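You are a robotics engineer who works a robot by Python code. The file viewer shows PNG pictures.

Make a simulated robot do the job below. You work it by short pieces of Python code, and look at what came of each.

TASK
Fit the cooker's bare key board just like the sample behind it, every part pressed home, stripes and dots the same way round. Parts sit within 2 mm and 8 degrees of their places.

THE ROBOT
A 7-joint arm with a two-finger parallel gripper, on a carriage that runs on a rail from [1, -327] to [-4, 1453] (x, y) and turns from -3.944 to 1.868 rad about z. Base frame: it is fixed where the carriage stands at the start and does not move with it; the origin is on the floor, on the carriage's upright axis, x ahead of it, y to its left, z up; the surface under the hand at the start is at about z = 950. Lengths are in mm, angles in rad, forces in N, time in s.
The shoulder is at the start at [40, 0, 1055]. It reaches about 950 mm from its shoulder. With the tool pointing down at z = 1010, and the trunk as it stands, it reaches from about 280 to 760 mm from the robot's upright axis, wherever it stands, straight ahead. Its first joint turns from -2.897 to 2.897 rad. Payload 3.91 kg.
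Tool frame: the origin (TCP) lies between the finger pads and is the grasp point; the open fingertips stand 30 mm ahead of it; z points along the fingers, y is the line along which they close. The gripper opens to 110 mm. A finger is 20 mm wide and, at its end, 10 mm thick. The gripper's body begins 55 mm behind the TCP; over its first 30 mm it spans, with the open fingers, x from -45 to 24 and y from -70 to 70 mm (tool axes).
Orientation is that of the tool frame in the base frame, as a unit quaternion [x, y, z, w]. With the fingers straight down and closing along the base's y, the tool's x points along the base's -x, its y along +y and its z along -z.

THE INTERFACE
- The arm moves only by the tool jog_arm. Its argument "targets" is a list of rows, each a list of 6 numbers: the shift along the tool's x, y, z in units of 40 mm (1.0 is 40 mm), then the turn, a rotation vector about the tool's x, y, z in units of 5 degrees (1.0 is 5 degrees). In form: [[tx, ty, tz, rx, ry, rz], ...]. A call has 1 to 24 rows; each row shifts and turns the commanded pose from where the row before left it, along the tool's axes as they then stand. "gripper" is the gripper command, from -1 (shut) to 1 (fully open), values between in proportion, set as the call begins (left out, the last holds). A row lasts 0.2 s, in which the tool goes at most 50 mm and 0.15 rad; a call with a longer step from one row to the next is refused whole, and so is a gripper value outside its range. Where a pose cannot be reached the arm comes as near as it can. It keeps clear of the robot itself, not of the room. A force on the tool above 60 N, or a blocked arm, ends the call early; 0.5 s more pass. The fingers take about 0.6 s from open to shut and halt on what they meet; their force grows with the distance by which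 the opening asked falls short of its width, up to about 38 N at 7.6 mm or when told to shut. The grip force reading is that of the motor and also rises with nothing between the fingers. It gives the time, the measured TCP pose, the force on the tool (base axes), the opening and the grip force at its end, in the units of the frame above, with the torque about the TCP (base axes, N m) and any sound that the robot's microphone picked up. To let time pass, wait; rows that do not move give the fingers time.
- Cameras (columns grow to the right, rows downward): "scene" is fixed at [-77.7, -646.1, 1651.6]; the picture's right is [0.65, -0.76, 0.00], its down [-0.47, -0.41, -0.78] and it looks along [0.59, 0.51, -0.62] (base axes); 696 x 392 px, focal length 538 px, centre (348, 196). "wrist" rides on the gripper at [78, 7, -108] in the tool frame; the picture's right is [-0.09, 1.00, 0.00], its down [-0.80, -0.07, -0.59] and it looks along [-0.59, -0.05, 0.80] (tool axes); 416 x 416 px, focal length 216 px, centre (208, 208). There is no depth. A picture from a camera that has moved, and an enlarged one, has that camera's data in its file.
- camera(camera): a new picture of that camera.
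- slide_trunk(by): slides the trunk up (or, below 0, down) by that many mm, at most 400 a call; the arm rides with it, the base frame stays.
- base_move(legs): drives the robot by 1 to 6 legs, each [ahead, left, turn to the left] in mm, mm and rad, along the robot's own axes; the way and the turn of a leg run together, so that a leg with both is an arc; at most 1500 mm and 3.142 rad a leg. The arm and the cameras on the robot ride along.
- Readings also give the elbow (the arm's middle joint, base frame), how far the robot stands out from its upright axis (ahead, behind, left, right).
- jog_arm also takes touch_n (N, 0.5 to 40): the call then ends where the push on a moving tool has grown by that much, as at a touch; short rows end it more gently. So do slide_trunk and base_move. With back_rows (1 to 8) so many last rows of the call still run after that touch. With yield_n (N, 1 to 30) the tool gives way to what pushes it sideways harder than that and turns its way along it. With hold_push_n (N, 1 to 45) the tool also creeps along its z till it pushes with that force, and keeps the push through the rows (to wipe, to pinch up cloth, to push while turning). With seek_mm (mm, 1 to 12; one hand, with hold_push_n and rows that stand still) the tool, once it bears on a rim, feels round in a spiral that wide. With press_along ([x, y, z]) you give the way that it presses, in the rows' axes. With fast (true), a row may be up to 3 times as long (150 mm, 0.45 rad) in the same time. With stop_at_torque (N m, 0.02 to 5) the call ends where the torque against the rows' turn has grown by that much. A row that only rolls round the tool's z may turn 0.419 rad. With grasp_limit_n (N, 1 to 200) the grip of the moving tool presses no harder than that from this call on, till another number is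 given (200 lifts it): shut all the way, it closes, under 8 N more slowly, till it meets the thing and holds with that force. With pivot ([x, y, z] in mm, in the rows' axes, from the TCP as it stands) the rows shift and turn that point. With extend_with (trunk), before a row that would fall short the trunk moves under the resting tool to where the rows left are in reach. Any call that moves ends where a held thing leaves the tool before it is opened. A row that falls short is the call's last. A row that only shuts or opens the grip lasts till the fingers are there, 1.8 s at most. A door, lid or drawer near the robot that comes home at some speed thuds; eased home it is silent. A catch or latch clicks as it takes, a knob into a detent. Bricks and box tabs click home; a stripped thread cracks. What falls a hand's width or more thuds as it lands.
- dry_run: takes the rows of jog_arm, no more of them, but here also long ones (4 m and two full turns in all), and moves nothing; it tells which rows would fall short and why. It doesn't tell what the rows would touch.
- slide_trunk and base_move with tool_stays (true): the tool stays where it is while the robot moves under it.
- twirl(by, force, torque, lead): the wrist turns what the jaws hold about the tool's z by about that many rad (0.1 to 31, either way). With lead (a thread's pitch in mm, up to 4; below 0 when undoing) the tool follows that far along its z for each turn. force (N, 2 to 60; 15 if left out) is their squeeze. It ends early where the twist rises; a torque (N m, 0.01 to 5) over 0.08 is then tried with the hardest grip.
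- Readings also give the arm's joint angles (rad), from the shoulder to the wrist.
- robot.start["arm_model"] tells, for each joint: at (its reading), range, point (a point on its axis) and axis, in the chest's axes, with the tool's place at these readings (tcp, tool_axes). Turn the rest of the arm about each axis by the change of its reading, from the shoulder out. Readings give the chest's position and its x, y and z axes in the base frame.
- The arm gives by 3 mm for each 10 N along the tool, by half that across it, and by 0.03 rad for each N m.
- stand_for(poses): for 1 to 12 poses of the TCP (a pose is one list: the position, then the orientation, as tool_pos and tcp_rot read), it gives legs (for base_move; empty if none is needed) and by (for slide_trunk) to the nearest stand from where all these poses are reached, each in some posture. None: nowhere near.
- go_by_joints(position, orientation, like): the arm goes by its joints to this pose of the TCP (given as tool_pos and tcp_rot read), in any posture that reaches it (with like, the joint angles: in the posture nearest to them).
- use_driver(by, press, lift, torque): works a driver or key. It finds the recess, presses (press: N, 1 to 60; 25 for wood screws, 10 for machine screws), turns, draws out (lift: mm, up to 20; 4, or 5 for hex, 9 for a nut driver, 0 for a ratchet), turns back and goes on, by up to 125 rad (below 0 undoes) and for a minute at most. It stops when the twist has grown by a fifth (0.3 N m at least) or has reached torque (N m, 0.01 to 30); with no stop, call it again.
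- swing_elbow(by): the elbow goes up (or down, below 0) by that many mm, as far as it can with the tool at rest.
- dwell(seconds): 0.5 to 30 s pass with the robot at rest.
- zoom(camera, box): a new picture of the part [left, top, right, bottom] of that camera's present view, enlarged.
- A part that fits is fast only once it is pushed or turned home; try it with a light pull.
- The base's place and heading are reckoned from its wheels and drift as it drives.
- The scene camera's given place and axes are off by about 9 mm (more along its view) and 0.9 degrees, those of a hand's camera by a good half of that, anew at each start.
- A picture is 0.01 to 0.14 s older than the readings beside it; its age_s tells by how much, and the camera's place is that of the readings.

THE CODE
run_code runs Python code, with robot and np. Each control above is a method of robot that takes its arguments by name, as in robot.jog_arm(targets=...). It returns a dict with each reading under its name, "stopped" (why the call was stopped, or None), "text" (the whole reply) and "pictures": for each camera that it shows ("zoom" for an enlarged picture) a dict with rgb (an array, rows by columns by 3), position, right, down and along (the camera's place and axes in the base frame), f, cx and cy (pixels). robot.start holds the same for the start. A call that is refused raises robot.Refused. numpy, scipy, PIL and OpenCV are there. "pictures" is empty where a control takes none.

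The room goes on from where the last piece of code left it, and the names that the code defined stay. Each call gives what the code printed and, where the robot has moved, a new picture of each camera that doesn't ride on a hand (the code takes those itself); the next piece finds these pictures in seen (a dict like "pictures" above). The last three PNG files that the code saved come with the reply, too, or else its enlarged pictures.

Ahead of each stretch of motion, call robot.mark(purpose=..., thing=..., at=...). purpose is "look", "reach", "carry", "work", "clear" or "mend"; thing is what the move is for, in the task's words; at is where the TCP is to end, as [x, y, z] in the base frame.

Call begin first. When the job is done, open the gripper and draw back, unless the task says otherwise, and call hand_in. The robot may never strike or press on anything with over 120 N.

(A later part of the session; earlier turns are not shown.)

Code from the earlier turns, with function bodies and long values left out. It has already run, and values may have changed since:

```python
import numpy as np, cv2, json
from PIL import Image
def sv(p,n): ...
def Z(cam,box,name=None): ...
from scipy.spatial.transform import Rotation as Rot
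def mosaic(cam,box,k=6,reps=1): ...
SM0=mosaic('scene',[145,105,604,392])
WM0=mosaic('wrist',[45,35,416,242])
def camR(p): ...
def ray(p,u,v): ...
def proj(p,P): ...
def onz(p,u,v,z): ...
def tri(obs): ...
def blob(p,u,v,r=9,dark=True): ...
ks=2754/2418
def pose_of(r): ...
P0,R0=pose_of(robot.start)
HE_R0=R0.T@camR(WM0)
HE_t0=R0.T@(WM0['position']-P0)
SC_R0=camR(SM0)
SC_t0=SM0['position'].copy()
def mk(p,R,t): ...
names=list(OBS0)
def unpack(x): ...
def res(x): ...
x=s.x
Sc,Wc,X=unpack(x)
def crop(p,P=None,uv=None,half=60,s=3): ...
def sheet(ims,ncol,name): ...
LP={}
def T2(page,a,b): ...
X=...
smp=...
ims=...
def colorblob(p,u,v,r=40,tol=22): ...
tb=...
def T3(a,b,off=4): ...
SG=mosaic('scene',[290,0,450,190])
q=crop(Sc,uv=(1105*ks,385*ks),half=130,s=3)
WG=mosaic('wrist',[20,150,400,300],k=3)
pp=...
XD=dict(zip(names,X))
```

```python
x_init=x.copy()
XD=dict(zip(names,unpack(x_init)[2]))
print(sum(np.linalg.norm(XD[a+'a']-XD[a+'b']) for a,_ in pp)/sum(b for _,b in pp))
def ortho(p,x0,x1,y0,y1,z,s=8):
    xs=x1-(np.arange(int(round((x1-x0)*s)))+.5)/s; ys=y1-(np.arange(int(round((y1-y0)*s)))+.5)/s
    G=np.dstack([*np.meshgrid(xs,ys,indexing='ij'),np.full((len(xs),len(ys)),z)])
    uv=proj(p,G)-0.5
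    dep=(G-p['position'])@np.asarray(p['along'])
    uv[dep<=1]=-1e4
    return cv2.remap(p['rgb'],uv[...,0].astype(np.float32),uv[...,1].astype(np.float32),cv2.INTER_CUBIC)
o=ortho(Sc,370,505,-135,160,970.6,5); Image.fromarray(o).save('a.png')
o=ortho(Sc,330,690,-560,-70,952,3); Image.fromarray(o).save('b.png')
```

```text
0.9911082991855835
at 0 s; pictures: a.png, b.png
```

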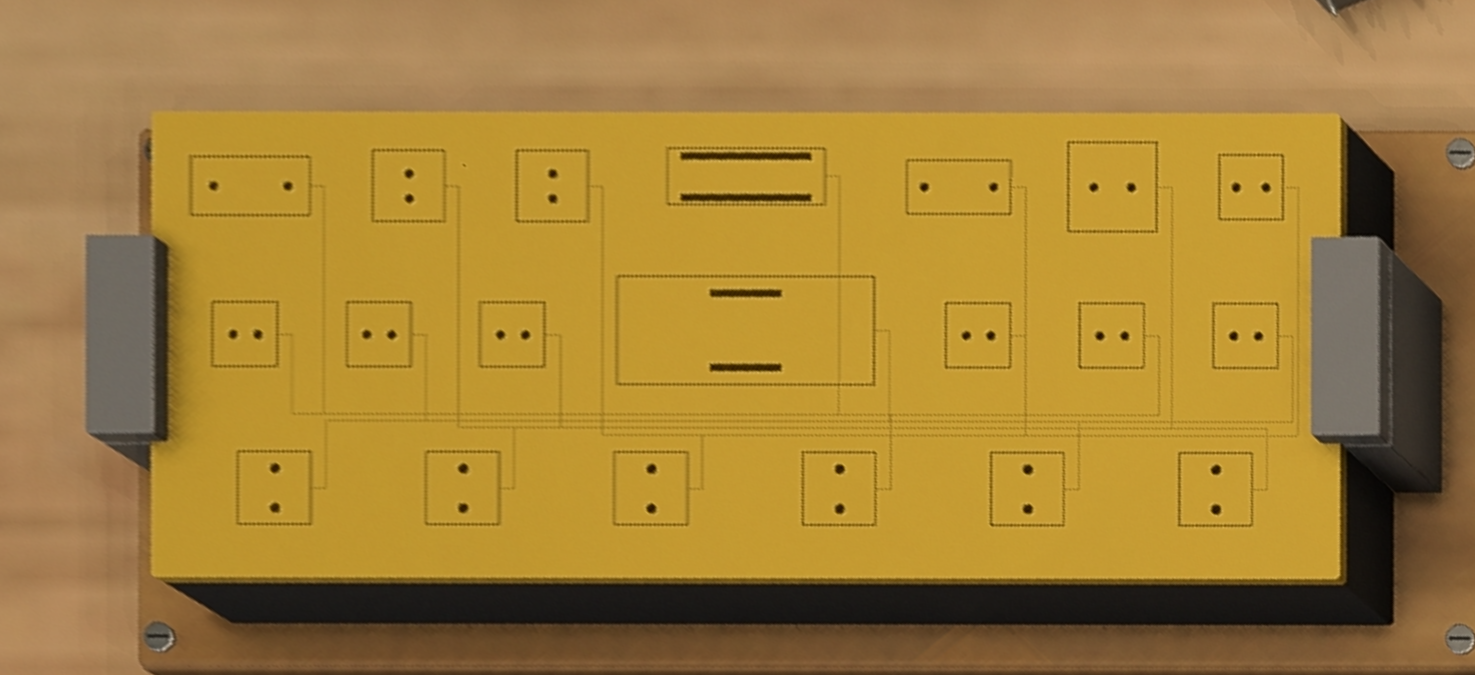

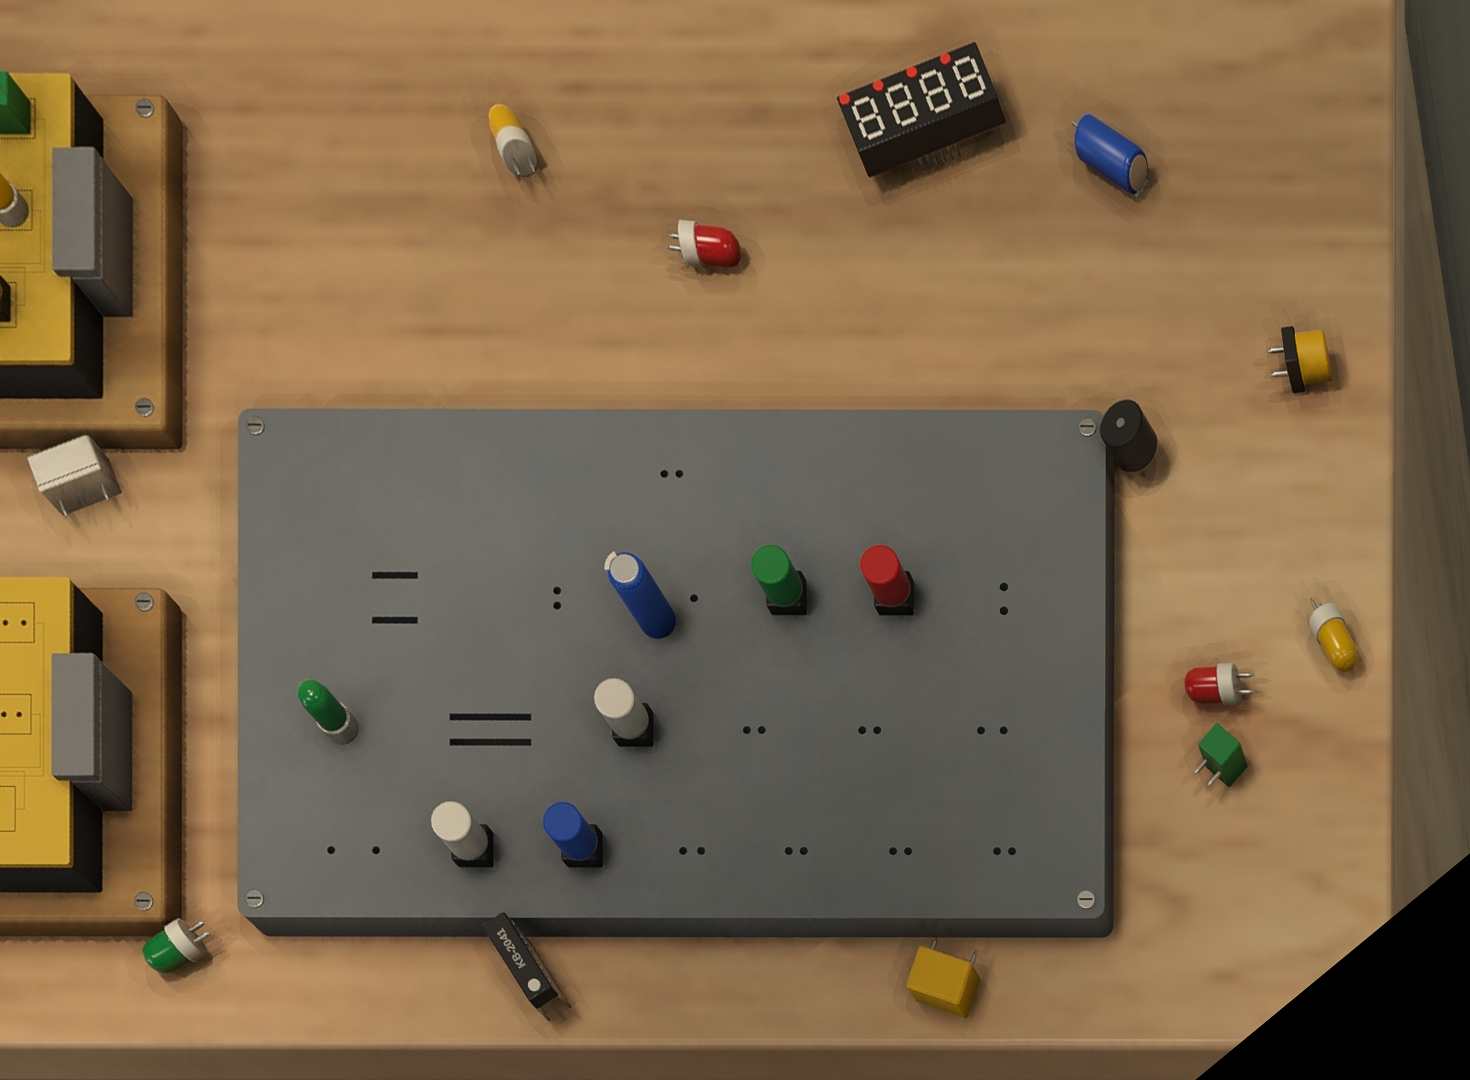

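```python
FM={n:v.copy() for n,v in XD.items()}
def bpx(u,v): return np.array([505-v/5,160-u/5,970.59])
for n,uv in {'b_btn1a':(275,508),'b_btn1b':(275,468),'b_btn2a':(463,508),'b_btn2b':(463,468),'b_led1a':(233,334.5),'b_led1b':(258,334.5),'b_led2a':(366.5,334.5),'b_led2b':(391.5,334.5),
 'b_conna':(213.5,185.5),'b_connb':(288,186),'b_cap1a':(409,198.5),'b_cap1b':(409,173.5),'b_icSa':(746,197.5),'b_icSb':(746,156.5),'b_dispSa':(746,367.5),'b_dispSb':(746,293.5)}.items(): FM[n]=bpx(*uv)
for n,uv in {'t_icSa':(490,742),'t_icSb':(490,717),'t_dispSa':(395,620),'t_dispSb':(395,575)}.items():
    Pq=np.array([690-uv[1]/3,-70-uv[0]/3,952]); FM[n]=onz(Sc,*proj(Sc,Pq),956.69)
def fsize(n):
    if 'icS' in n: return (1.0,13.3)
    if 'dispS' in n: return (1.0,7.4)
    return (1.2,1.2)
def detect(p,n,P=None,search=1.2,dbg=False):
    P=FM[n] if P is None else P
    hx,hy=fsize(n); s=10; mx=hx+search+1.3; my=hy+search+1.3
    mx=round(mx*s)/s; my=round(my*s)/s
    cs=np.array([[P[0]+a*mx,P[1]+b*my,P[2]] for a in(-1,1) for b in(-1,1)])
    if ((cs-p['position'])@p['along']).min()<20: return None
    uv=proj(p,cs); H,W=p['rgb'].shape[:2]
    if uv.min()<2 or uv[:,0].max()>W-2 or uv[:,1].max()>H-2: return None
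    o=ortho(p,P[0]-mx,P[0]+mx,P[1]-my,P[1]+my,P[2],s).astype(np.float32)
    g=o[...,:2].mean(2); bg=np.percentile(g,65); lo=np.percentile(g,1.5)
    if bg<35 or lo>0.62*bg: return None
    rgb=np.median(o[g>=bg].reshape(-1,3),0)
    if n[0]=='b' and not(rgb[2]<0.62*rgb[0] and rgb[1]>0.6*rgb[0]): return None
    if n[0]=='t' and not(abs(rgb[2]/rgb[0]-1)<0.2 and bg>55): return None
    wgt=(bg-g)/(bg-lo)
    k,lab,st,cen=cv2.connectedComponentsWithStats((wgt>0.5).astype(np.uint8))
    best=None
    for i in range(1,k):
        x_,y_,w_,h_,ar=st[i]
        if x_==0 or y_==0 or x_+w_>=g.shape[1] or y_+h_>=g.shape[0]: continue
        if not(hx*2*s*0.6<h_<hx*2*s*1.45 and (hy*2*s*0.6<w_<hy*2*s*1.45 if hy<2 else abs(w_-hy*2*s)<16)): continue
        if ar<0.62*w_*h_: continue
        if hy<2 and max(w_,h_)/min(w_,h_)>1.4: continue
        d=np.hypot(cen[i][0]+.5-g.shape[1]/2,cen[i][1]+.5-g.shape[0]/2)/s
        if d<search*1.2 and(best is None or d<best[0]): best=(d,i)
    if best is None: return None
    m=(lab==best[1]).astype(np.uint8)
    m1=cv2.dilate(m,np.ones((7,7)))>0; ring=(cv2.dilate(m,np.ones((13,13)))>0)&~(cv2.dilate(m,np.ones((9,9)))>0)
    if hy<2 and np.abs(wgt[ring]).max()>0.42: return None
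    ww=np.clip((wgt-0.25)/0.5,0,1)*m1
    yy,xx=np.mgrid[0:g.shape[0],0:g.shape[1]]
    Q=np.array([P[0]+mx-((ww*yy).sum()/ww.sum()+.5)/s,P[1]+my-((ww*xx).sum()/ww.sum()+.5)/s,P[2]])
    if dbg: return Q,st[best[1]][2:4]/s,2*np.sqrt(ww.sum()/np.pi)/s
    return proj(p,Q)
def normuv(p,uv): return np.array([(uv[0]-p['cx'])/p['f'],(uv[1]-p['cy'])/p['f']])
VIEWS=[]   # each: dict(kind, obs{name:normalised uv}, R,t camera pose, tool reading)
for p,kind in((Sc,'scene'),(Wc,'wrist')):
    obs={}
    for n in FM:
        uv=detect(p,n)
        if uv is not None: obs[n]=normuv(p,uv)
    print(kind,len(obs),[n for n in FM if n not in obs])
    VIEWS.append(dict(kind=kind,obs=obs,R=camR(p),t=p['position'].copy(),P=P0,Rt=R0,camrep=(camR(WM0),WM0['position'].copy())))
for n in('b_btn6a','b_led5a','b_trima','b_icSa','b_dispSa','t3a','t_icSb'): print(n,detect(Wc,n,dbg=True))
```

```text
scene 67 []
wrist 55 ['b_btn1a', 'b_btn1b', 'b_btn2a', 'b_btn2b', 'b_led1a', 'b_led1b', 'b_led2a', 'b_led2b', 'b_conna', 'b_connb', 'b_cap1a', 'b_cap1b']
b_btn6a (array([403.11, -83.2 , 970.59]), array([2.1, 2. ]), np.float32(2.0208972))
b_led5a (array([437.83, -59.97, 970.59]), array([1.8, 1.8]), np.float32(1.8479246))
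b_trima (array([467.48, -87.29, 970.59]), array([1.9, 1.8]), np.float32(1.8325933))
b_icSa (array([465.45,  10.78, 970.59]), array([26.2,  1.5]), np.float32(6.716092))
b_dispSa (array([431.47,  10.87, 970.59]), array([14.5,  1.6]), np.float32(5.0570807))
t3a (array([ 403.09, -335.05,  956.69]), array([2.6, 2.6]), np.float32(2.6192634))
t_icSb (array([ 447.42, -236.31,  956.69]), array([27.1,  2.4]), np.float32(8.798357))
at 0 s; pictures: none, as the robot has not moved
```

```python
HE={'R':Rot.from_rotvec(x_init[6:9]).as_matrix()@HE_R0,'t':HE_t0+x_init[9:12]}
HEN_t=np.array([78.1,6.8,-108.4])
PITCH=dict(pp); PITCH.update({'b_btn1':8,'b_btn2':8,'b_conn':15,'b_cap1':5,'b_cap2':5,**{f'b_led{i}':5 for i in range(1,7)}})
def BA(verbose=True,spos=0.7,srot=0.002,usepitch=True):
    fn=list(FM); fi={n:i for i,n in enumerate(fn)}; nf=len(fn); V=[v for v in VIEWS if len(v['obs'])>=5 and not v.get('skip')]; nv=len(V)
    isb=np.array([n[0]=='b' for n in fn])
    x0=np.r_[np.zeros(3),HE['t'],FM['t1a'][2],FM['b_btn6a'][2],np.array([FM[n][:2] for n in fn]).ravel(),np.concatenate([np.r_[np.zeros(3),v['t']] for v in V])]
    o0=8+2*nf; HR=HE['R'].copy()
    idx=[np.array([fi[n] for n in v['obs']]) for v in V]; ob=[np.array(list(v['obs'].values())) for v in V]
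    ia=np.array([fi[a+'a'] for a in PITCH]); ib=np.array([fi[a+'b'] for a in PITCH]); pv=np.array(list(PITCH.values()))
    def un(x):
        Xs=np.c_[x[8:o0].reshape(-1,2),np.where(isb,x[7],x[6])]
        c=x[o0:].reshape(-1,6); Rs=Rot.from_rotvec(c[:,:3]).as_matrix()
        return Rot.from_rotvec(x[:3]).as_matrix()@HR,x[3:6],Xs,[(Rs[i]@V[i]['R'],c[i,3:]) for i in range(nv)]
    def f(x):
        hR,ht,Xs,cams=un(x); r=[]
        for i,(R,t) in enumerate(cams):
            q=(Xs[idx[i]]-t)@R; e=(q[:,:2]/q[:,2:]-ob[i])*q[:,2:]/0.03
            r.append((e/(1+(e/2.5)**2)**.25).ravel())
            if V[i]['kind']=='scene': r.append(np.r_[Rot.from_matrix(R@SC_R0.T).as_rotvec()/0.01,(t-SC_t0)/6])
            else:
                Rt=R@hR.T; Pt=t-Rt@ht
                r.append(np.r_[Rot.from_matrix(Rt@V[i]['Rt'].T).as_rotvec()/srot,(Pt-V[i]['P'])/spos])
        r.append(np.r_[Rot.from_matrix(hR@HE_R0.T).as_rotvec()/0.006,(ht-HEN_t)/3])
        r.append((np.linalg.norm(Xs[ia]-Xs[ib],axis=1)-pv)/(0.03 if usepitch else 10))
        return np.concatenate(r)
    from scipy.sparse import lil_matrix
    nr=len(f(x0)); S=lil_matrix((nr,len(x0)),dtype=int); k=0
    for i in range(nv):
        for j in idx[i]:
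            S[k:k+2,6:8]=1; S[k:k+2,8+2*j:10+2*j]=1; S[k:k+2,o0+6*i:o0+6*i+6]=1; k+=2
        S[k:k+6,:6]=1; S[k:k+6,o0+6*i:o0+6*i+6]=1; k+=6
    S[k:k+6,:6]=1; k+=6
    for a,b in zip(ia,ib): S[k,8+2*a:10+2*a]=1; S[k,8+2*b:10+2*b]=1; k+=1
    from scipy.optimize._numdiff import approx_derivative,group_columns
    S=S.tocsr(); grp=group_columns(S)
    x=x0.copy()
    for it in range(8):
        J=approx_derivative(f,x,method='2-point',abs_step=1e-6,sparsity=(S,grp)); Hh=(J.T@J).toarray()
        dx=np.linalg.solve(Hh+1e-9*np.eye(len(x)),-(J.T@f(x))); x+=dx
        if np.abs(dx).max()<1e-3: break
    sd=np.sqrt(np.diag(np.linalg.inv(Hh)))
    hR,ht,Xs,cams=un(x); HE['R'],HE['t']=hR,ht.copy()
    for n,Xi in zip(fn,Xs): FM[n]=Xi
    for i,(R,t) in enumerate(cams):
        V[i]['R'],V[i]['t']=R,t.copy()
        if verbose:
            q=(Xs[idx[i]]-t)@R; e=(q[:,:2]/q[:,2:]-ob[i])*q[:,2:]
            Rt=R@hR.T; Pt=t-Rt@ht
            if verbose==2 or i>=nv-6: print(i,V[i]['kind'],len(idx[i]),'rms %.3f'%np.sqrt((e**2).mean()),*(() if V[i]['kind']=='scene' else ('seen-read',Pt-V[i]['P'],'mrad',1e3*Rot.from_matrix(Rt@V[i]['Rt'].T).as_rotvec())))
    print('HE t',ht,'sd',sd[3:6],'rot mrad',1e3*Rot.from_matrix(hR@HE_R0.T).as_rotvec(),'sd',1e3*sd[:3],'z',x[6:8],sd[6:8])
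BA()
def SC(p): return mk(p,VIEWS[0]['R'],VIEWS[0]['t'])
Sc=SC(SM0); Wc=mk(WM0,VIEWS[1]['R'],VIEWS[1]['t'])
def site(n): return (FM[n+'a']+FM[n+'b'])/2
for n in ['b_btn%d'%i for i in range(1,7)]+['b_led%d'%i for i in range(1,7)]+['b_dispS','b_conn','b_cap1','b_cap2','b_icS','b_film','b_buzz','b_trim']:
    d=FM[n+'b']-FM[n+'a']; print(n,site(n),'%.2f %.1f'%(np.linalg.norm(d),np.degrees(np.arctan2(d[1],d[0]))))
for n,(s_,w_) in tb.items():
    a=colorblob(Sc,s_[0]*ks,s_[1]*ks,tol=14);b=colorblob(Wc,*w_,tol=14)
    Xp,e=tri([(Sc,*a[:2]),(Wc,*b[:2])]); LP[n]=Xp; print(n,Xp)
```

```text
0 scene 67 rms 0.012
1 wrist 55 rms 0.012 seen-read [-0.03  0.15  0.04] mrad [-0.92 -0.33  1.44]
HE t [  78.71    9.47 -109.05] sd [2.71 2.71 2.69] rot mrad [  7.15  -2.92 -13.76] sd [1.91 1.97 4.1 ] z [951.46 965.5 ] [2.8 2.8]
b_btn1 [402.97 111.27 965.5 ] 8.00 0.8
b_btn2 [403.37  73.29 965.5 ] 7.99 0.6
b_btn3 [403.78  35.31 965.5 ] 8.00 0.6
b_btn4 [404.2   -2.67 965.5 ] 8.00 0.7
b_btn5 [404.61 -40.64 965.5 ] 8.00 0.7
b_btn6 [405.03 -78.6  965.5 ] 8.00 0.6
b_led1 [433.88 117.62 965.5 ] 5.00 -89.7
b_led2 [434.16  90.64 965.5 ] 5.01 -89.8
b_led3 [434.46  63.66 965.5 ] 5.01 -89.6
b_led4 [435.49 -30.29 965.5 ] 5.00 -89.3
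b_led5 [435.79 -57.26 965.5 ] 5.00 -89.4
b_led6 [436.08 -84.26 965.5 ] 5.00 -89.5
b_dispS [435.95  16.7  965.5 ] 15.00 0.6
b_conn [463.83 116.96 965.5 ] 15.00 -89.5
b_cap1 [464.2   84.97 965.5 ] 5.00 1.0
b_cap2 [464.53  56.   965.5 ] 5.00 0.6
b_icS [466.92  17.04 965.5 ] 8.38 0.8
b_film [465.41 -25.95 965.5 ] 14.00 -89.3
b_buzz [465.75 -56.94 965.5 ] 7.58 -89.5
b_trim [466.05 -84.91 965.5 ] 6.00 -89.5
btnW1 [ 402.94 -228.31  965.54]
btnB [ 403.39 -264.79  965.42]
btnW2 [ 443.93 -281.12  965.47]
btnG [ 488.37 -331.73  965.4 ]
btnR [ 488.82 -367.51  965.3 ]
sbtn2 [567.95  75.21 979.45]
sbtn4 [568.87  -0.62 979.35]
sbtn5 [569.5  -38.46 979.02]
at 0 s; pictures: none, as the robot has not moved
```

```python
def T0(s_,w_):
    X_,e=tri([(Sc,s_[0]*ks,s_[1]*ks),(Wc,*w_)]); return X_,round(max(e),2)
print('screw base',T0((786,806),(1543,260)),T0((977,656),(1488,624)),'sample base',T0((1250,443),(1425,1040)),'tray',T0((865,853),(1405,277)),T0((1562,1293),(415,369)))
print('sign top',T0((848,68),(2174,1174)))
print('clamp',T0((808,707),(1608,388)),T0((889,646),(1584,537)))
zt=942.3
for n,uv in {'backL':(815,37),'backR':(2408,727),'frontL':(52,462),'front':(1630,1505),'right':(1850,1510),'signR':(1155,197)}.items(): print(n,onz(Sc,uv[0]*ks,uv[1]*ks,zt))
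print(onz(Wc,30,228,zt))
SWall=mosaic('scene',[500,150,696,392],k=3); sv(SWall,'a.png')
```

```text
screw base (array([ 384.28, -118.13,  952.3 ]), 0.17) (array([ 483.66, -117.11,  952.87]), 0.08) sample base (array([ 648.9 , -114.89,  952.29]), 0.15) tray (array([ 385.65, -154.82,  952.38]), 0.19) (array([ 388.72, -432.21,  952.36]), 0.16)
sign top (array([ 647.01,  100.01, 1046.4 ]), 0.05)
clamp (array([414.68, -99.8 , 966.33]), 0.04) (array([454.82, -99.61, 967.66]), 1.03)
backL [783.25 265.07 942.3 ]
backR [ 792.64 -528.04  942.3 ]
frontL [337.63 260.5  942.3 ]
front [ 349.09 -480.95  942.3 ]
right [ 386.63 -527.62  942.3 ]
signR [777.47  39.9  942.3 ]
[ 348.47 -530.97  942.3 ]
at 0 s; pictures: a.png
```

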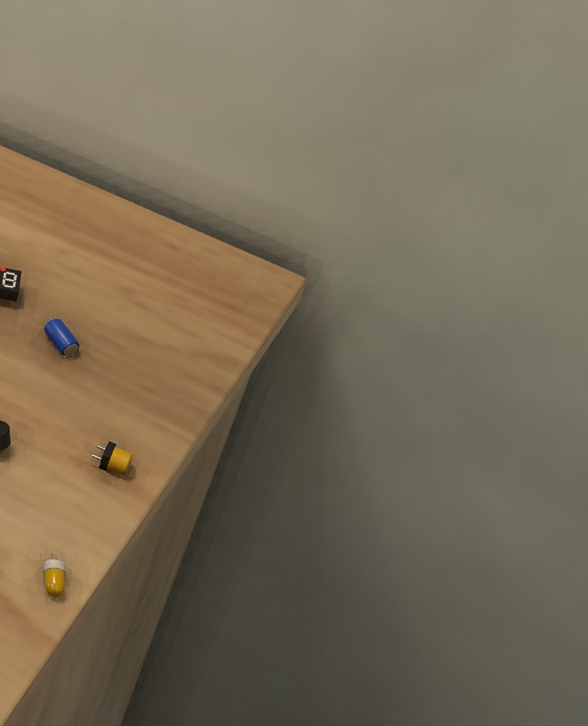

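```python
AM=robot.start['arm_model']; qa=np.array(AM['at']); qr=np.array(AM['range']); jp=np.array(AM['point']); ja=np.array(AM['axis']); ja/=np.linalg.norm(ja,axis=1)[:,None]
tcp0=np.array(AM['tcp']); TA=np.array(AM['tool_axes']).T
def rodr(a,t):
    K=np.array([[0,-a[2],a[1]],[a[2],0,-a[0]],[-a[1],a[0],0]]); return np.eye(3)+np.sin(t)*K+(1-np.cos(t))*K@K
def fk(q,base=(0,0,1055,0)):
    R=rodr([0,0,1],base[3]); t=np.array(base[:3],float); pts=[];ax=[]
    for i in range(7):
        pts.append(R@jp[i]+t); ax.append(R@ja[i])
        Ri=rodr(ja[i],q[i]-qa[i]); t=t+R@(jp[i]-Ri@jp[i]); R=R@Ri
    return R@tcp0+t,R@TA,np.array(pts),np.array(ax)
RD=np.diag([-1.,1,-1])
def RT(yaw,tilt=0): return rodr([0,0,1],np.radians(yaw))@RD@rodr([0,1,0],np.radians(tilt))
def ik(P,R,q,base,n=60,qn=None):
    q=q.copy()
    for it in range(n):
        p,r,pts,ax=fk(q,base)
        e=np.r_[(P-p)/300,Rot.from_matrix(R@r.T).as_rotvec()]
        J=np.r_[np.cross(ax,p-pts).T/300,ax.T]
        mid=qr.mean(1); hw=(qr[:,1]-qr[:,0])/2; u=(q-mid)/hw
        g=-(u**7)*0.15; g[2]-=0.03*q[2]
        Jp=J.T@np.linalg.inv(J@J.T+1e-4*np.eye(6))
        dq=Jp@e+((np.eye(7)-Jp@J)@g if it<n-8 else 0)
        dq*=min(1,0.3/max(np.abs(dq).max(),1e-9)); q=np.clip(q+dq,qr[:,0],qr[:,1])
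    p,r,pts,ax=fk(q,base)
    return q,np.linalg.norm(P-p)+300*np.linalg.norm(Rot.from_matrix(R@r.T).as_rotvec()),pts
print(fk(qa)[2], np.linalg.norm(jp[3]-jp[1]),np.linalg.norm(jp[5]-jp[3]))
def track(P,yaw,tilt,base):
    q=qa.copy(); Ps=np.array([450,base[1]-100,1100.]); q,_,_=ik(Ps,RT(0),q,base)
    for s in np.linspace(0,1,10)[1:]:
        q,e,pts=ik(Ps+(P-Ps)*s,RT(yaw*s,tilt*s),q,base,n=14 if s<1 else 80)
    return q,e,pts
cases={'ledG':([374,-126,952],119,55),'film':([364,-382,952],-198,55),'film+':([364,-382,952],162,55),'ledR1':([609,-302,952],-94,55),'capL':([640,-438,952],-127,55),'btnY':([572,-504,952],-95,55),'ledR2':([464,-475,952],90,55),'trim':([440,-477,952],-42,55),'ledY2':([480,-514,952],-146,55),'ledY1':([643,-236,952],24,20),'conn':([531,-89,952],18,30),
'pl_led1':([434,118,975],0,-35),'pl_led6':([436,-84,975],0,-35),'pl_cap':([464,85,975],180,-35),'pl_cap-':([464,85,975],-180,-35),'pl_led1_70':([434,118,975],0,-70),'disp':([650,-376,955],-158,0),'dispP':([436,17,975],90,0)}
for by in(0,-150,-320):
    print('base y',by)
    for n,(Pq,yw,tl) in cases.items():
        Pq=np.array(Pq,float)-30*RT(yw,tl)[:,2]
        q,e,pts=track(Pq,yw,tl,(0,by,1055,0)); mg=np.minimum(q-qr[:,0],qr[:,1]-q)
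        print('  %-10s err %5.1f'%(n,e),q,'min margin %.2f j%d'%(mg.min(),mg.argmin()+1),'wrist',pts[5].round(),'elbow',pts[3].round())
```

```text
[[  40.     0.   895. ]
 [  40.     0.  1055. ]
 [  52.1  -16.1 1167.2]
 [ 111.7  -73.8 1422.7]
 [ 206.8 -139.5 1459.4]
 [ 410.8 -274.8 1457.1]
 [ 410.8 -274.8 1387.1]] 381.8253789364976 362.0016160184924
base y 0
  ledG       err  86.5 [-0.12  0.17  0.05  2.57 -1.69  0.9  -0.36] min margin 0.00 j4 wrist [ 314.   48. 1107.] elbow [ 141.   14. 1423.]
  film       err   0.0 [ 1.12  0.35 -0.04  2.36  1.96  0.74  0.5 ] min margin 0.21 j4 wrist [ 181. -323. 1087.] elbow [ 111. -151. 1398.]
  film+      err   0.0 [ 2.27  1.05  1.41  2.36 -2.26  0.29 -2.01] min margin 0.21 j4 wrist [ 181. -323. 1087.] elbow [-144. -279. 1240.]
  ledR1      err   6.7 [0.76 1.42 0.3  0.23 0.54 2.01 1.12] min margin 0.00 j6 wrist [ 595. -494. 1087.] elbow [ 324. -255. 1077.]
  capL       err  29.6 [0.91 1.36 0.14 0.35 0.77 1.66 1.34] min margin 0.31 j4 wrist [ 508. -575. 1086.] elbow [ 277. -297. 1097.]
  btnY       err 167.8 [0.99 1.37 0.15 0.33 0.47 1.89 0.89] min margin 0.12 j6 wrist [ 464. -608. 1083.] elbow [ 254. -314. 1094.]
  ledR2      err   0.0 [ 0.53  0.62 -0.08  1.83 -1.53  0.71 -0.88] min margin 0.73 j4 wrist [ 464. -283. 1087.] elbow [ 257. -130. 1341.]
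  trim       err 221.0 [ 0.83  1.48 -0.1   0.05 -0.04  2.01 -0.19] min margin 0.00 j6 wrist [ 537. -548. 1104.] elbow [ 294. -285. 1052.]
  ledY2      err   0.0 [1.19 1.03 0.09 1.02 0.88 1.4  1.11] min margin 0.61 j6 wrist [ 320. -622. 1087.] elbow [ 171. -319. 1218.]
  ledY1      err   0.0 [ 0.28  1.04 -0.04  0.75 -0.2   1.62 -0.7 ] min margin 0.39 j6 wrist [ 716. -203. 1173.] elbow [ 373.  -97. 1215.]
  conn       err   0.0 [ 0.08  0.72 -0.01  1.41 -0.19  1.5  -0.34] min margin 0.51 j6 wrist [ 643.  -53. 1156.] elbow [ 319.  -23. 1315.]
  pl_led1    err   0.0 [-0.25  0.01  0.18  2.5  -1.3   0.25  1.65] min margin 0.07 j4 wrist [ 299.  118. 1167.] elbow [  77.   16. 1435.]
  pl_led6    err   0.0 [ 0.31 -0.02 -0.    2.53  1.33  0.18 -1.58] min margin 0.04 j4 wrist [ 301.  -84. 1167.] elbow [  70.  -10. 1436.]
  pl_cap     err   0.0 [ 0.41  0.78  0.85  1.57 -0.3   1.61 -2.61] min margin 0.39 j7 wrist [ 599.   85. 1167.] elbow [ 313.  -86. 1308.]
  pl_cap-    err   0.0 [-0.8   0.87 -1.02  1.57  0.56  1.73  2.77] min margin 0.23 j7 wrist [ 599.   85. 1167.] elbow [ 274.  193. 1286.]
  pl_led1_70 err 182.0 [-0.27  0.23  0.33  2.57  0.65 -1.16 -0.14] min margin 0.00 j4 wrist [ 273.  156. 1094.] elbow [ 153.   45. 1417.]
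  disp       err   0.0 [ 0.5   1.1  -0.16  0.6   0.15  1.45  2.16] min margin 0.56 j6 wrist [ 650. -376. 1190.] elbow [ 348. -177. 1196.]
  dispP      err   0.0 [ 0.05  0.18  0.1   2.13 -0.02  0.84 -1.51] min margin 0.44 j4 wrist [ 436.   17. 1210.] elbow [ 144.   -1. 1423.]
base y -150
  ledG       err   0.0 [-0.58  0.29  0.1   2.49 -1.19  1.09 -0.41] min margin 0.08 j4 wrist [ 281.   42. 1087.] elbow [ 158.  -68. 1409.]
  film       err 148.7 [ 0.79  0.11 -0.1   2.57  2.41  0.74  0.24] min margin 0.00 j4 wrist [ 214. -363. 1123.] elbow [  94. -210. 1428.]
  film+      err 153.7 [ 0.43  0.1  -0.48  2.57  2.36  0.75  0.3 ] min margin 0.00 j4 wrist [ 211. -363. 1130.] elbow [  97. -195. 1430.]
  ledR1      err   0.0 [0.66 0.95 0.19 1.2  0.68 1.52 0.91] min margin 0.48 j6 wrist [ 596. -494. 1087.] elbow [ 306. -347. 1246.]
  capL       err   0.0 [0.79 0.95 0.09 1.18 0.93 1.29 1.08] min margin 0.71 j6 wrist [ 524. -592. 1087.] elbow [ 276. -382. 1246.]
  btnY       err  69.6 [0.82 1.51 0.23 0.03 0.59 2.01 1.12] min margin 0.00 j4 wrist [ 547. -690. 1086.] elbow [ 306. -423. 1041.]
  ledR2      err   0.0 [ 0.27  0.51 -0.04  2.06 -1.43  0.89 -0.72] min margin 0.50 j4 wrist [ 464. -283. 1087.] elbow [ 249. -210. 1369.]
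  trim       err  82.0 [0.71 1.14 0.04 0.79 0.01 2.01 0.06] min margin 0.00 j6 wrist [ 585. -607. 1089.] elbow [ 314. -385. 1180.]
  ledY2      err   0.0 [1.05 0.7  0.02 1.68 1.08 1.17 0.85] min margin 0.84 j6 wrist [ 320. -622. 1087.] elbow [ 176. -387. 1322.]
  ledY1      err   0.0 [ 0.08  0.92 -0.01  0.98 -0.16  1.55 -0.47] min margin 0.46 j6 wrist [ 716. -203. 1173.] elbow [ 365. -175. 1254.]
  conn       err   0.0 [-0.14  0.74  0.03  1.38 -0.09  1.54 -0.12] min margin 0.46 j6 wrist [ 643.  -53. 1156.] elbow [ 320. -108. 1311.]
  pl_led1    err   0.0 [-0.71  0.2   0.1   2.24 -1.11  0.5   1.75] min margin 0.32 j4 wrist [ 299.  118. 1167.] elbow [ 124.  -73. 1420.]
  pl_led6    err   0.0 [ 0.01 -0.03  0.25  2.54 -1.32  0.14  1.52] min margin 0.02 j4 wrist [ 301.  -84. 1167.] elbow [  65. -141. 1436.]
  pl_cap     err   0.0 [-0.01  0.8   0.65  1.39 -0.11  1.59 -2.5 ] min margin 0.41 j6 wrist [ 599.   85. 1167.] elbow [ 334. -126. 1297.]
  pl_cap-    err   0.5 [-0.99  0.98 -1.07  1.39  0.79  1.88  3.  ] min margin 0.00 j7 wrist [ 599.   85. 1167.] elbow [ 247.  105. 1250.]
  pl_led1_70 err   0.0 [ 1.   -1.21  1.73  2.46 -0.06 -0.25  1.42] min margin 0.11 j4 wrist [ 213.  118. 1055.] elbow [-121.  172. 1183.]
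  disp       err   0.0 [ 0.2   0.83 -0.29  1.14  0.23  1.2   2.27] min margin 0.73 j7 wrist [ 650. -376. 1190.] elbow [ 337. -221. 1284.]
  dispP      err   0.0 [-0.29  0.25  0.13  2.02 -0.04  0.87 -1.13] min margin 0.54 j4 wrist [ 436.   17. 1210.] elbow [ 164. -108. 1414.]
base y -320
  ledG       err   0.0 [-0.93  0.49  0.06  2.09 -0.88  1.3  -0.49] min margin 0.47 j4 wrist [ 281.   42. 1087.] elbow [ 165. -148. 1372.]
  film       err 428.1 [ 1.15 -0.99  1.13  2.57  2.36  0.63  1.44] min margin 0.00 j4 wrist [ 251. -203. 1204.] elbow [ -56.  -26. 1278.]
  film+      err 433.4 [-0.33 -0.49 -0.35  2.57 -2.42  0.57 -0.59] min margin 0.00 j4 wrist [ 234. -350. 1260.] elbow [ -96. -381. 1407.]
  ledR1      err   0.0 [0.38 0.77 0.11 1.54 0.9  1.28 0.87] min margin 0.73 j6 wrist [ 596. -494. 1087.] elbow [ 313. -424. 1301.]
  capL       err   0.0 [0.56 0.71 0.06 1.66 1.16 1.03 0.93] min margin 0.91 j4 wrist [ 524. -592. 1087.] elbow [ 276. -464. 1318.]
  btnY       err   0.0 [0.74 0.91 0.19 1.28 0.66 1.53 0.85] min margin 0.48 j6 wrist [ 555. -696. 1087.] elbow [ 283. -532. 1260.]
  ledR2      err   0.0 [-0.08  0.47  0.01  2.12 -1.16  1.1  -0.61] min margin 0.44 j4 wrist [ 464. -283. 1087.] elbow [ 247. -302. 1376.]
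  trim       err   0.0 [0.58 0.84 0.15 1.4  0.15 1.83 0.28] min margin 0.18 j6 wrist [ 583. -606. 1087.] elbow [ 302. -484. 1279.]
  ledY2      err   0.0 [0.84 0.45 0.02 2.17 1.35 0.97 0.64] min margin 0.40 j4 wrist [ 320. -622. 1087.] elbow [ 174. -468. 1380.]
  ledY1      err   0.0 [-0.16  0.95  0.02  0.92 -0.1   1.61 -0.23] min margin 0.40 j6 wrist [ 716. -203. 1173.] elbow [ 367. -265. 1244.]
  conn       err   0.0 [-0.38  0.88  0.06  1.12  0.01  1.67  0.12] min margin 0.34 j6 wrist [ 643.  -53. 1156.] elbow [ 332. -199. 1269.]
  pl_led1    err   0.0 [-0.97  0.49  0.08  1.79 -0.9   0.74  1.69] min margin 0.77 j4 wrist [ 299.  118. 1167.] elbow [ 156. -144. 1373.]
  pl_led6    err   0.0 [-0.63  0.16  0.11  2.31 -1.15  0.45  1.74] min margin 0.26 j4 wrist [ 301.  -84. 1167.] elbow [ 116. -259. 1424.]
  pl_cap     err   0.0 [-0.44  1.01  0.44  0.9   0.05  1.74 -2.37] min margin 0.27 j6 wrist [ 599.   85. 1167.] elbow [ 339. -160. 1229.]
  pl_cap-    err 148.1 [-1.04  1.24 -1.21  0.88  1.22  2.01  3.  ] min margin 0.00 j6 wrist [ 599.   89. 1169.] elbow [ 256.  -26. 1167.]
  pl_led1_70 err   0.0 [-1.02  0.63  0.21  1.98 -1.76  1.18  2.54] min margin 0.46 j7 wrist [ 213.  118. 1055.] elbow [ 166. -100. 1341.]
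  disp       err   0.0 [-0.19  0.75 -0.47  1.34  0.35  1.13  2.44] min margin 0.56 j7 wrist [ 650. -376. 1190.] elbow [ 322. -282. 1310.]
  dispP      err   0.0 [-0.59  0.46  0.15  1.71 -0.08  0.98 -0.8 ] min margin 0.85 j4 wrist [ 436.   17. 1210.] elbow [ 204. -204. 1379.]
at 0 s; pictures: none, as the robot has not moved
```

```python
def tool_of(v):
    Rt=v['R']@HE['R'].T; return v['t']-Rt@HE['t'],Rt
def line(q,A,B,col=(0,255,255),th=1):
    a,b=proj(q,A)-.5,proj(q,B)-.5
    cv2.line(q['rgb'],tuple(int(round(v*16)) for v in a),tuple(int(round(v*16)) for v in b),col,th,cv2.LINE_AA,4)
def wbox(q,P,R,lo,hi,col=(0,255,255)):
    c=[np.array([x_,y_,z_]) for x_ in(lo[0],hi[0]) for y_ in(lo[1],hi[1]) for z_ in(lo[2],hi[2])]
    for i in range(8):
        for j in range(i):
            if bin(i^j).count('1')==1: line(q,P+R@c[i],P+R@c[j],col)
def fingers(q,P,R,wd,col=(0,255,255)):
    wbox(q,P,R,(-10,wd/2,0),(10,wd/2+10,30),col); wbox(q,P,R,(-10,-wd/2-10,0),(10,-wd/2,30),col)
Pt,Rt=tool_of(VIEWS[1]); o=[]
WGf=mk(mosaic('wrist',[40,160,400,300]),VIEWS[1]['R'],VIEWS[1]['t']); SGc=SC(SG)
for sg in(1,-1):
    for p,h,s in((SGc,120,2.5),(WGf,200,1.5)):
        q=crop(p,Pt+Rt@np.array([0,sg*60,17]),half=h,s=s); fingers(q,Pt,Rt,110); o.append(q)
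sheet(o,2,'a.png')
```

```text
at 0 s; pictures: a.png
```

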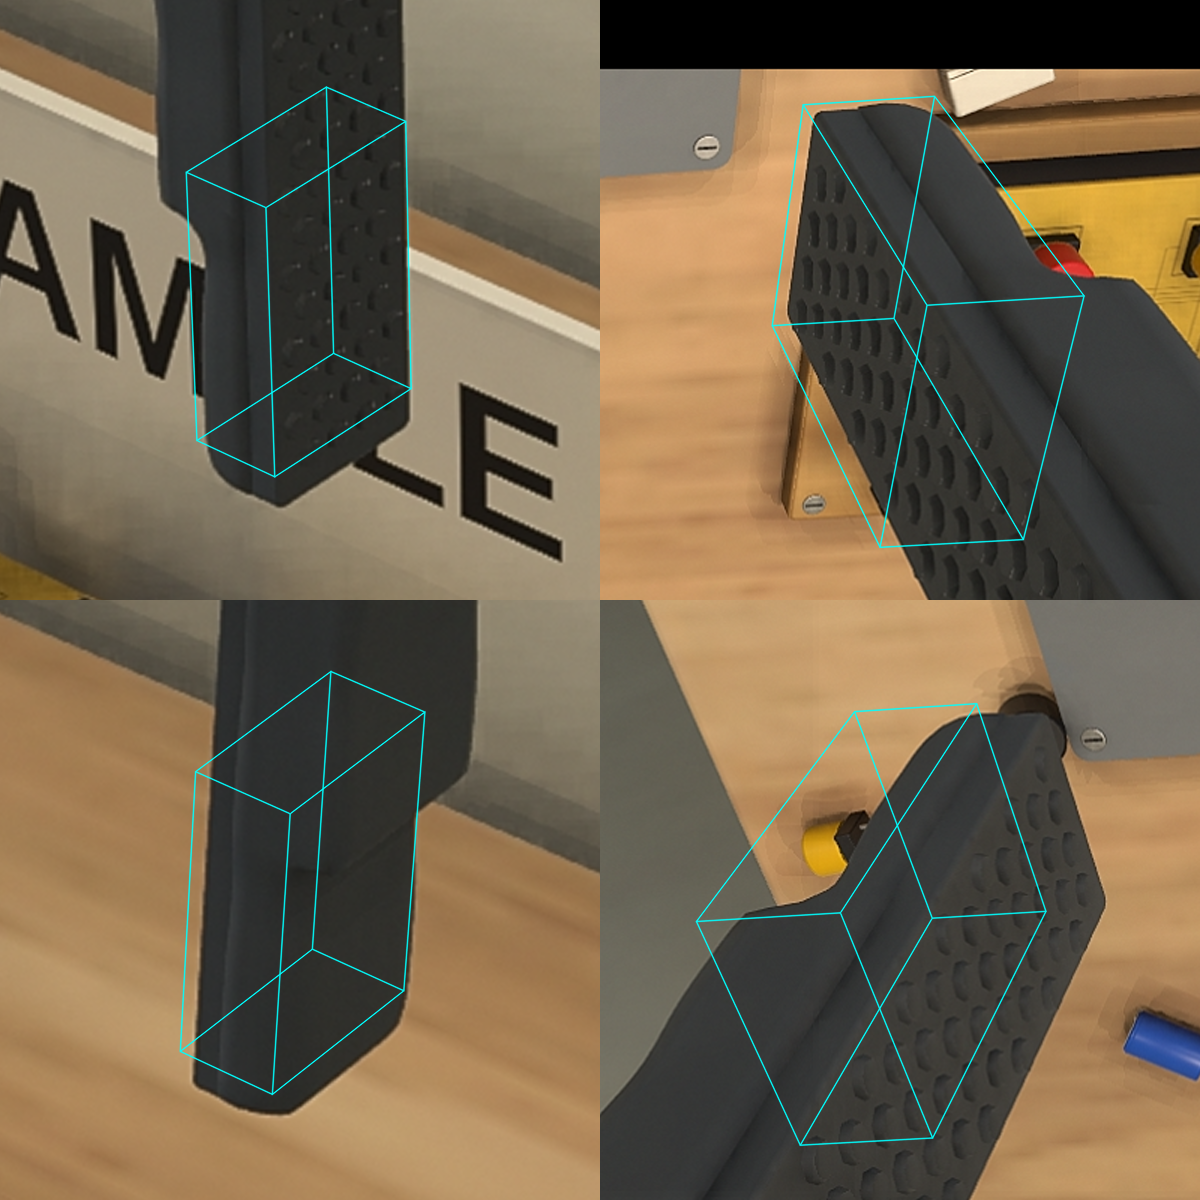

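```python
def tl(Xw): return Rt.T@(Xw-Pt)
def T4(a,b):
    ob=[]
    for (u,v) in(a,b):
        k=int(v//600)*2+int(u//600); ob.append((o[k],u%600,v%600))
    X_,e=tri(ob); return tl(X_),round(max(e),2)
print(T4((281,508),(816,112)),T4((410,424),(787,322)),T4((194,1085),(1045,714)))
SG=mosaic('scene',[290,0,450,190],reps=1); SGc=SC(SG)
scr_s=[(277,599),(348,629),(532,702),(612,735)]
scr_w=[(933,295),(753,303),(338,323),(177,331)]
WGc=mk(WG,VIEWS[1]['R'],VIEWS[1]['t'])
o2=[]
for a,b in zip(scr_s,scr_w):
    X_,e=tri([(SGc,*a),(WGc,*b)]); print(tl(X_),e); o2+=[crop(SGc,X_,half=25,s=6),crop(WGf,X_,half=75,s=2)]
sheet(o2,4,'a.png')
```

```text
(array([ 5.6 , 58.47, 37.32]), 0.09) (array([-14.52,  58.94,  37.89]), 0.23) (array([  4.82, -53.08,  37.64]), 0.04)
[ 19.77  47.65 -57.27] [0.12133950768404013, 0.1213395076841076]
[ 19.51  27.24 -56.86] [0.018128816458114934, 0.018128816458380798]
[ 18.96 -22.78 -56.64] [0.12021704163540543, 0.12021704163550383]
[ 18.59 -43.38 -56.29] [0.04135142705669451, 0.04135142705666206]
at 0 s; pictures: a.png
```

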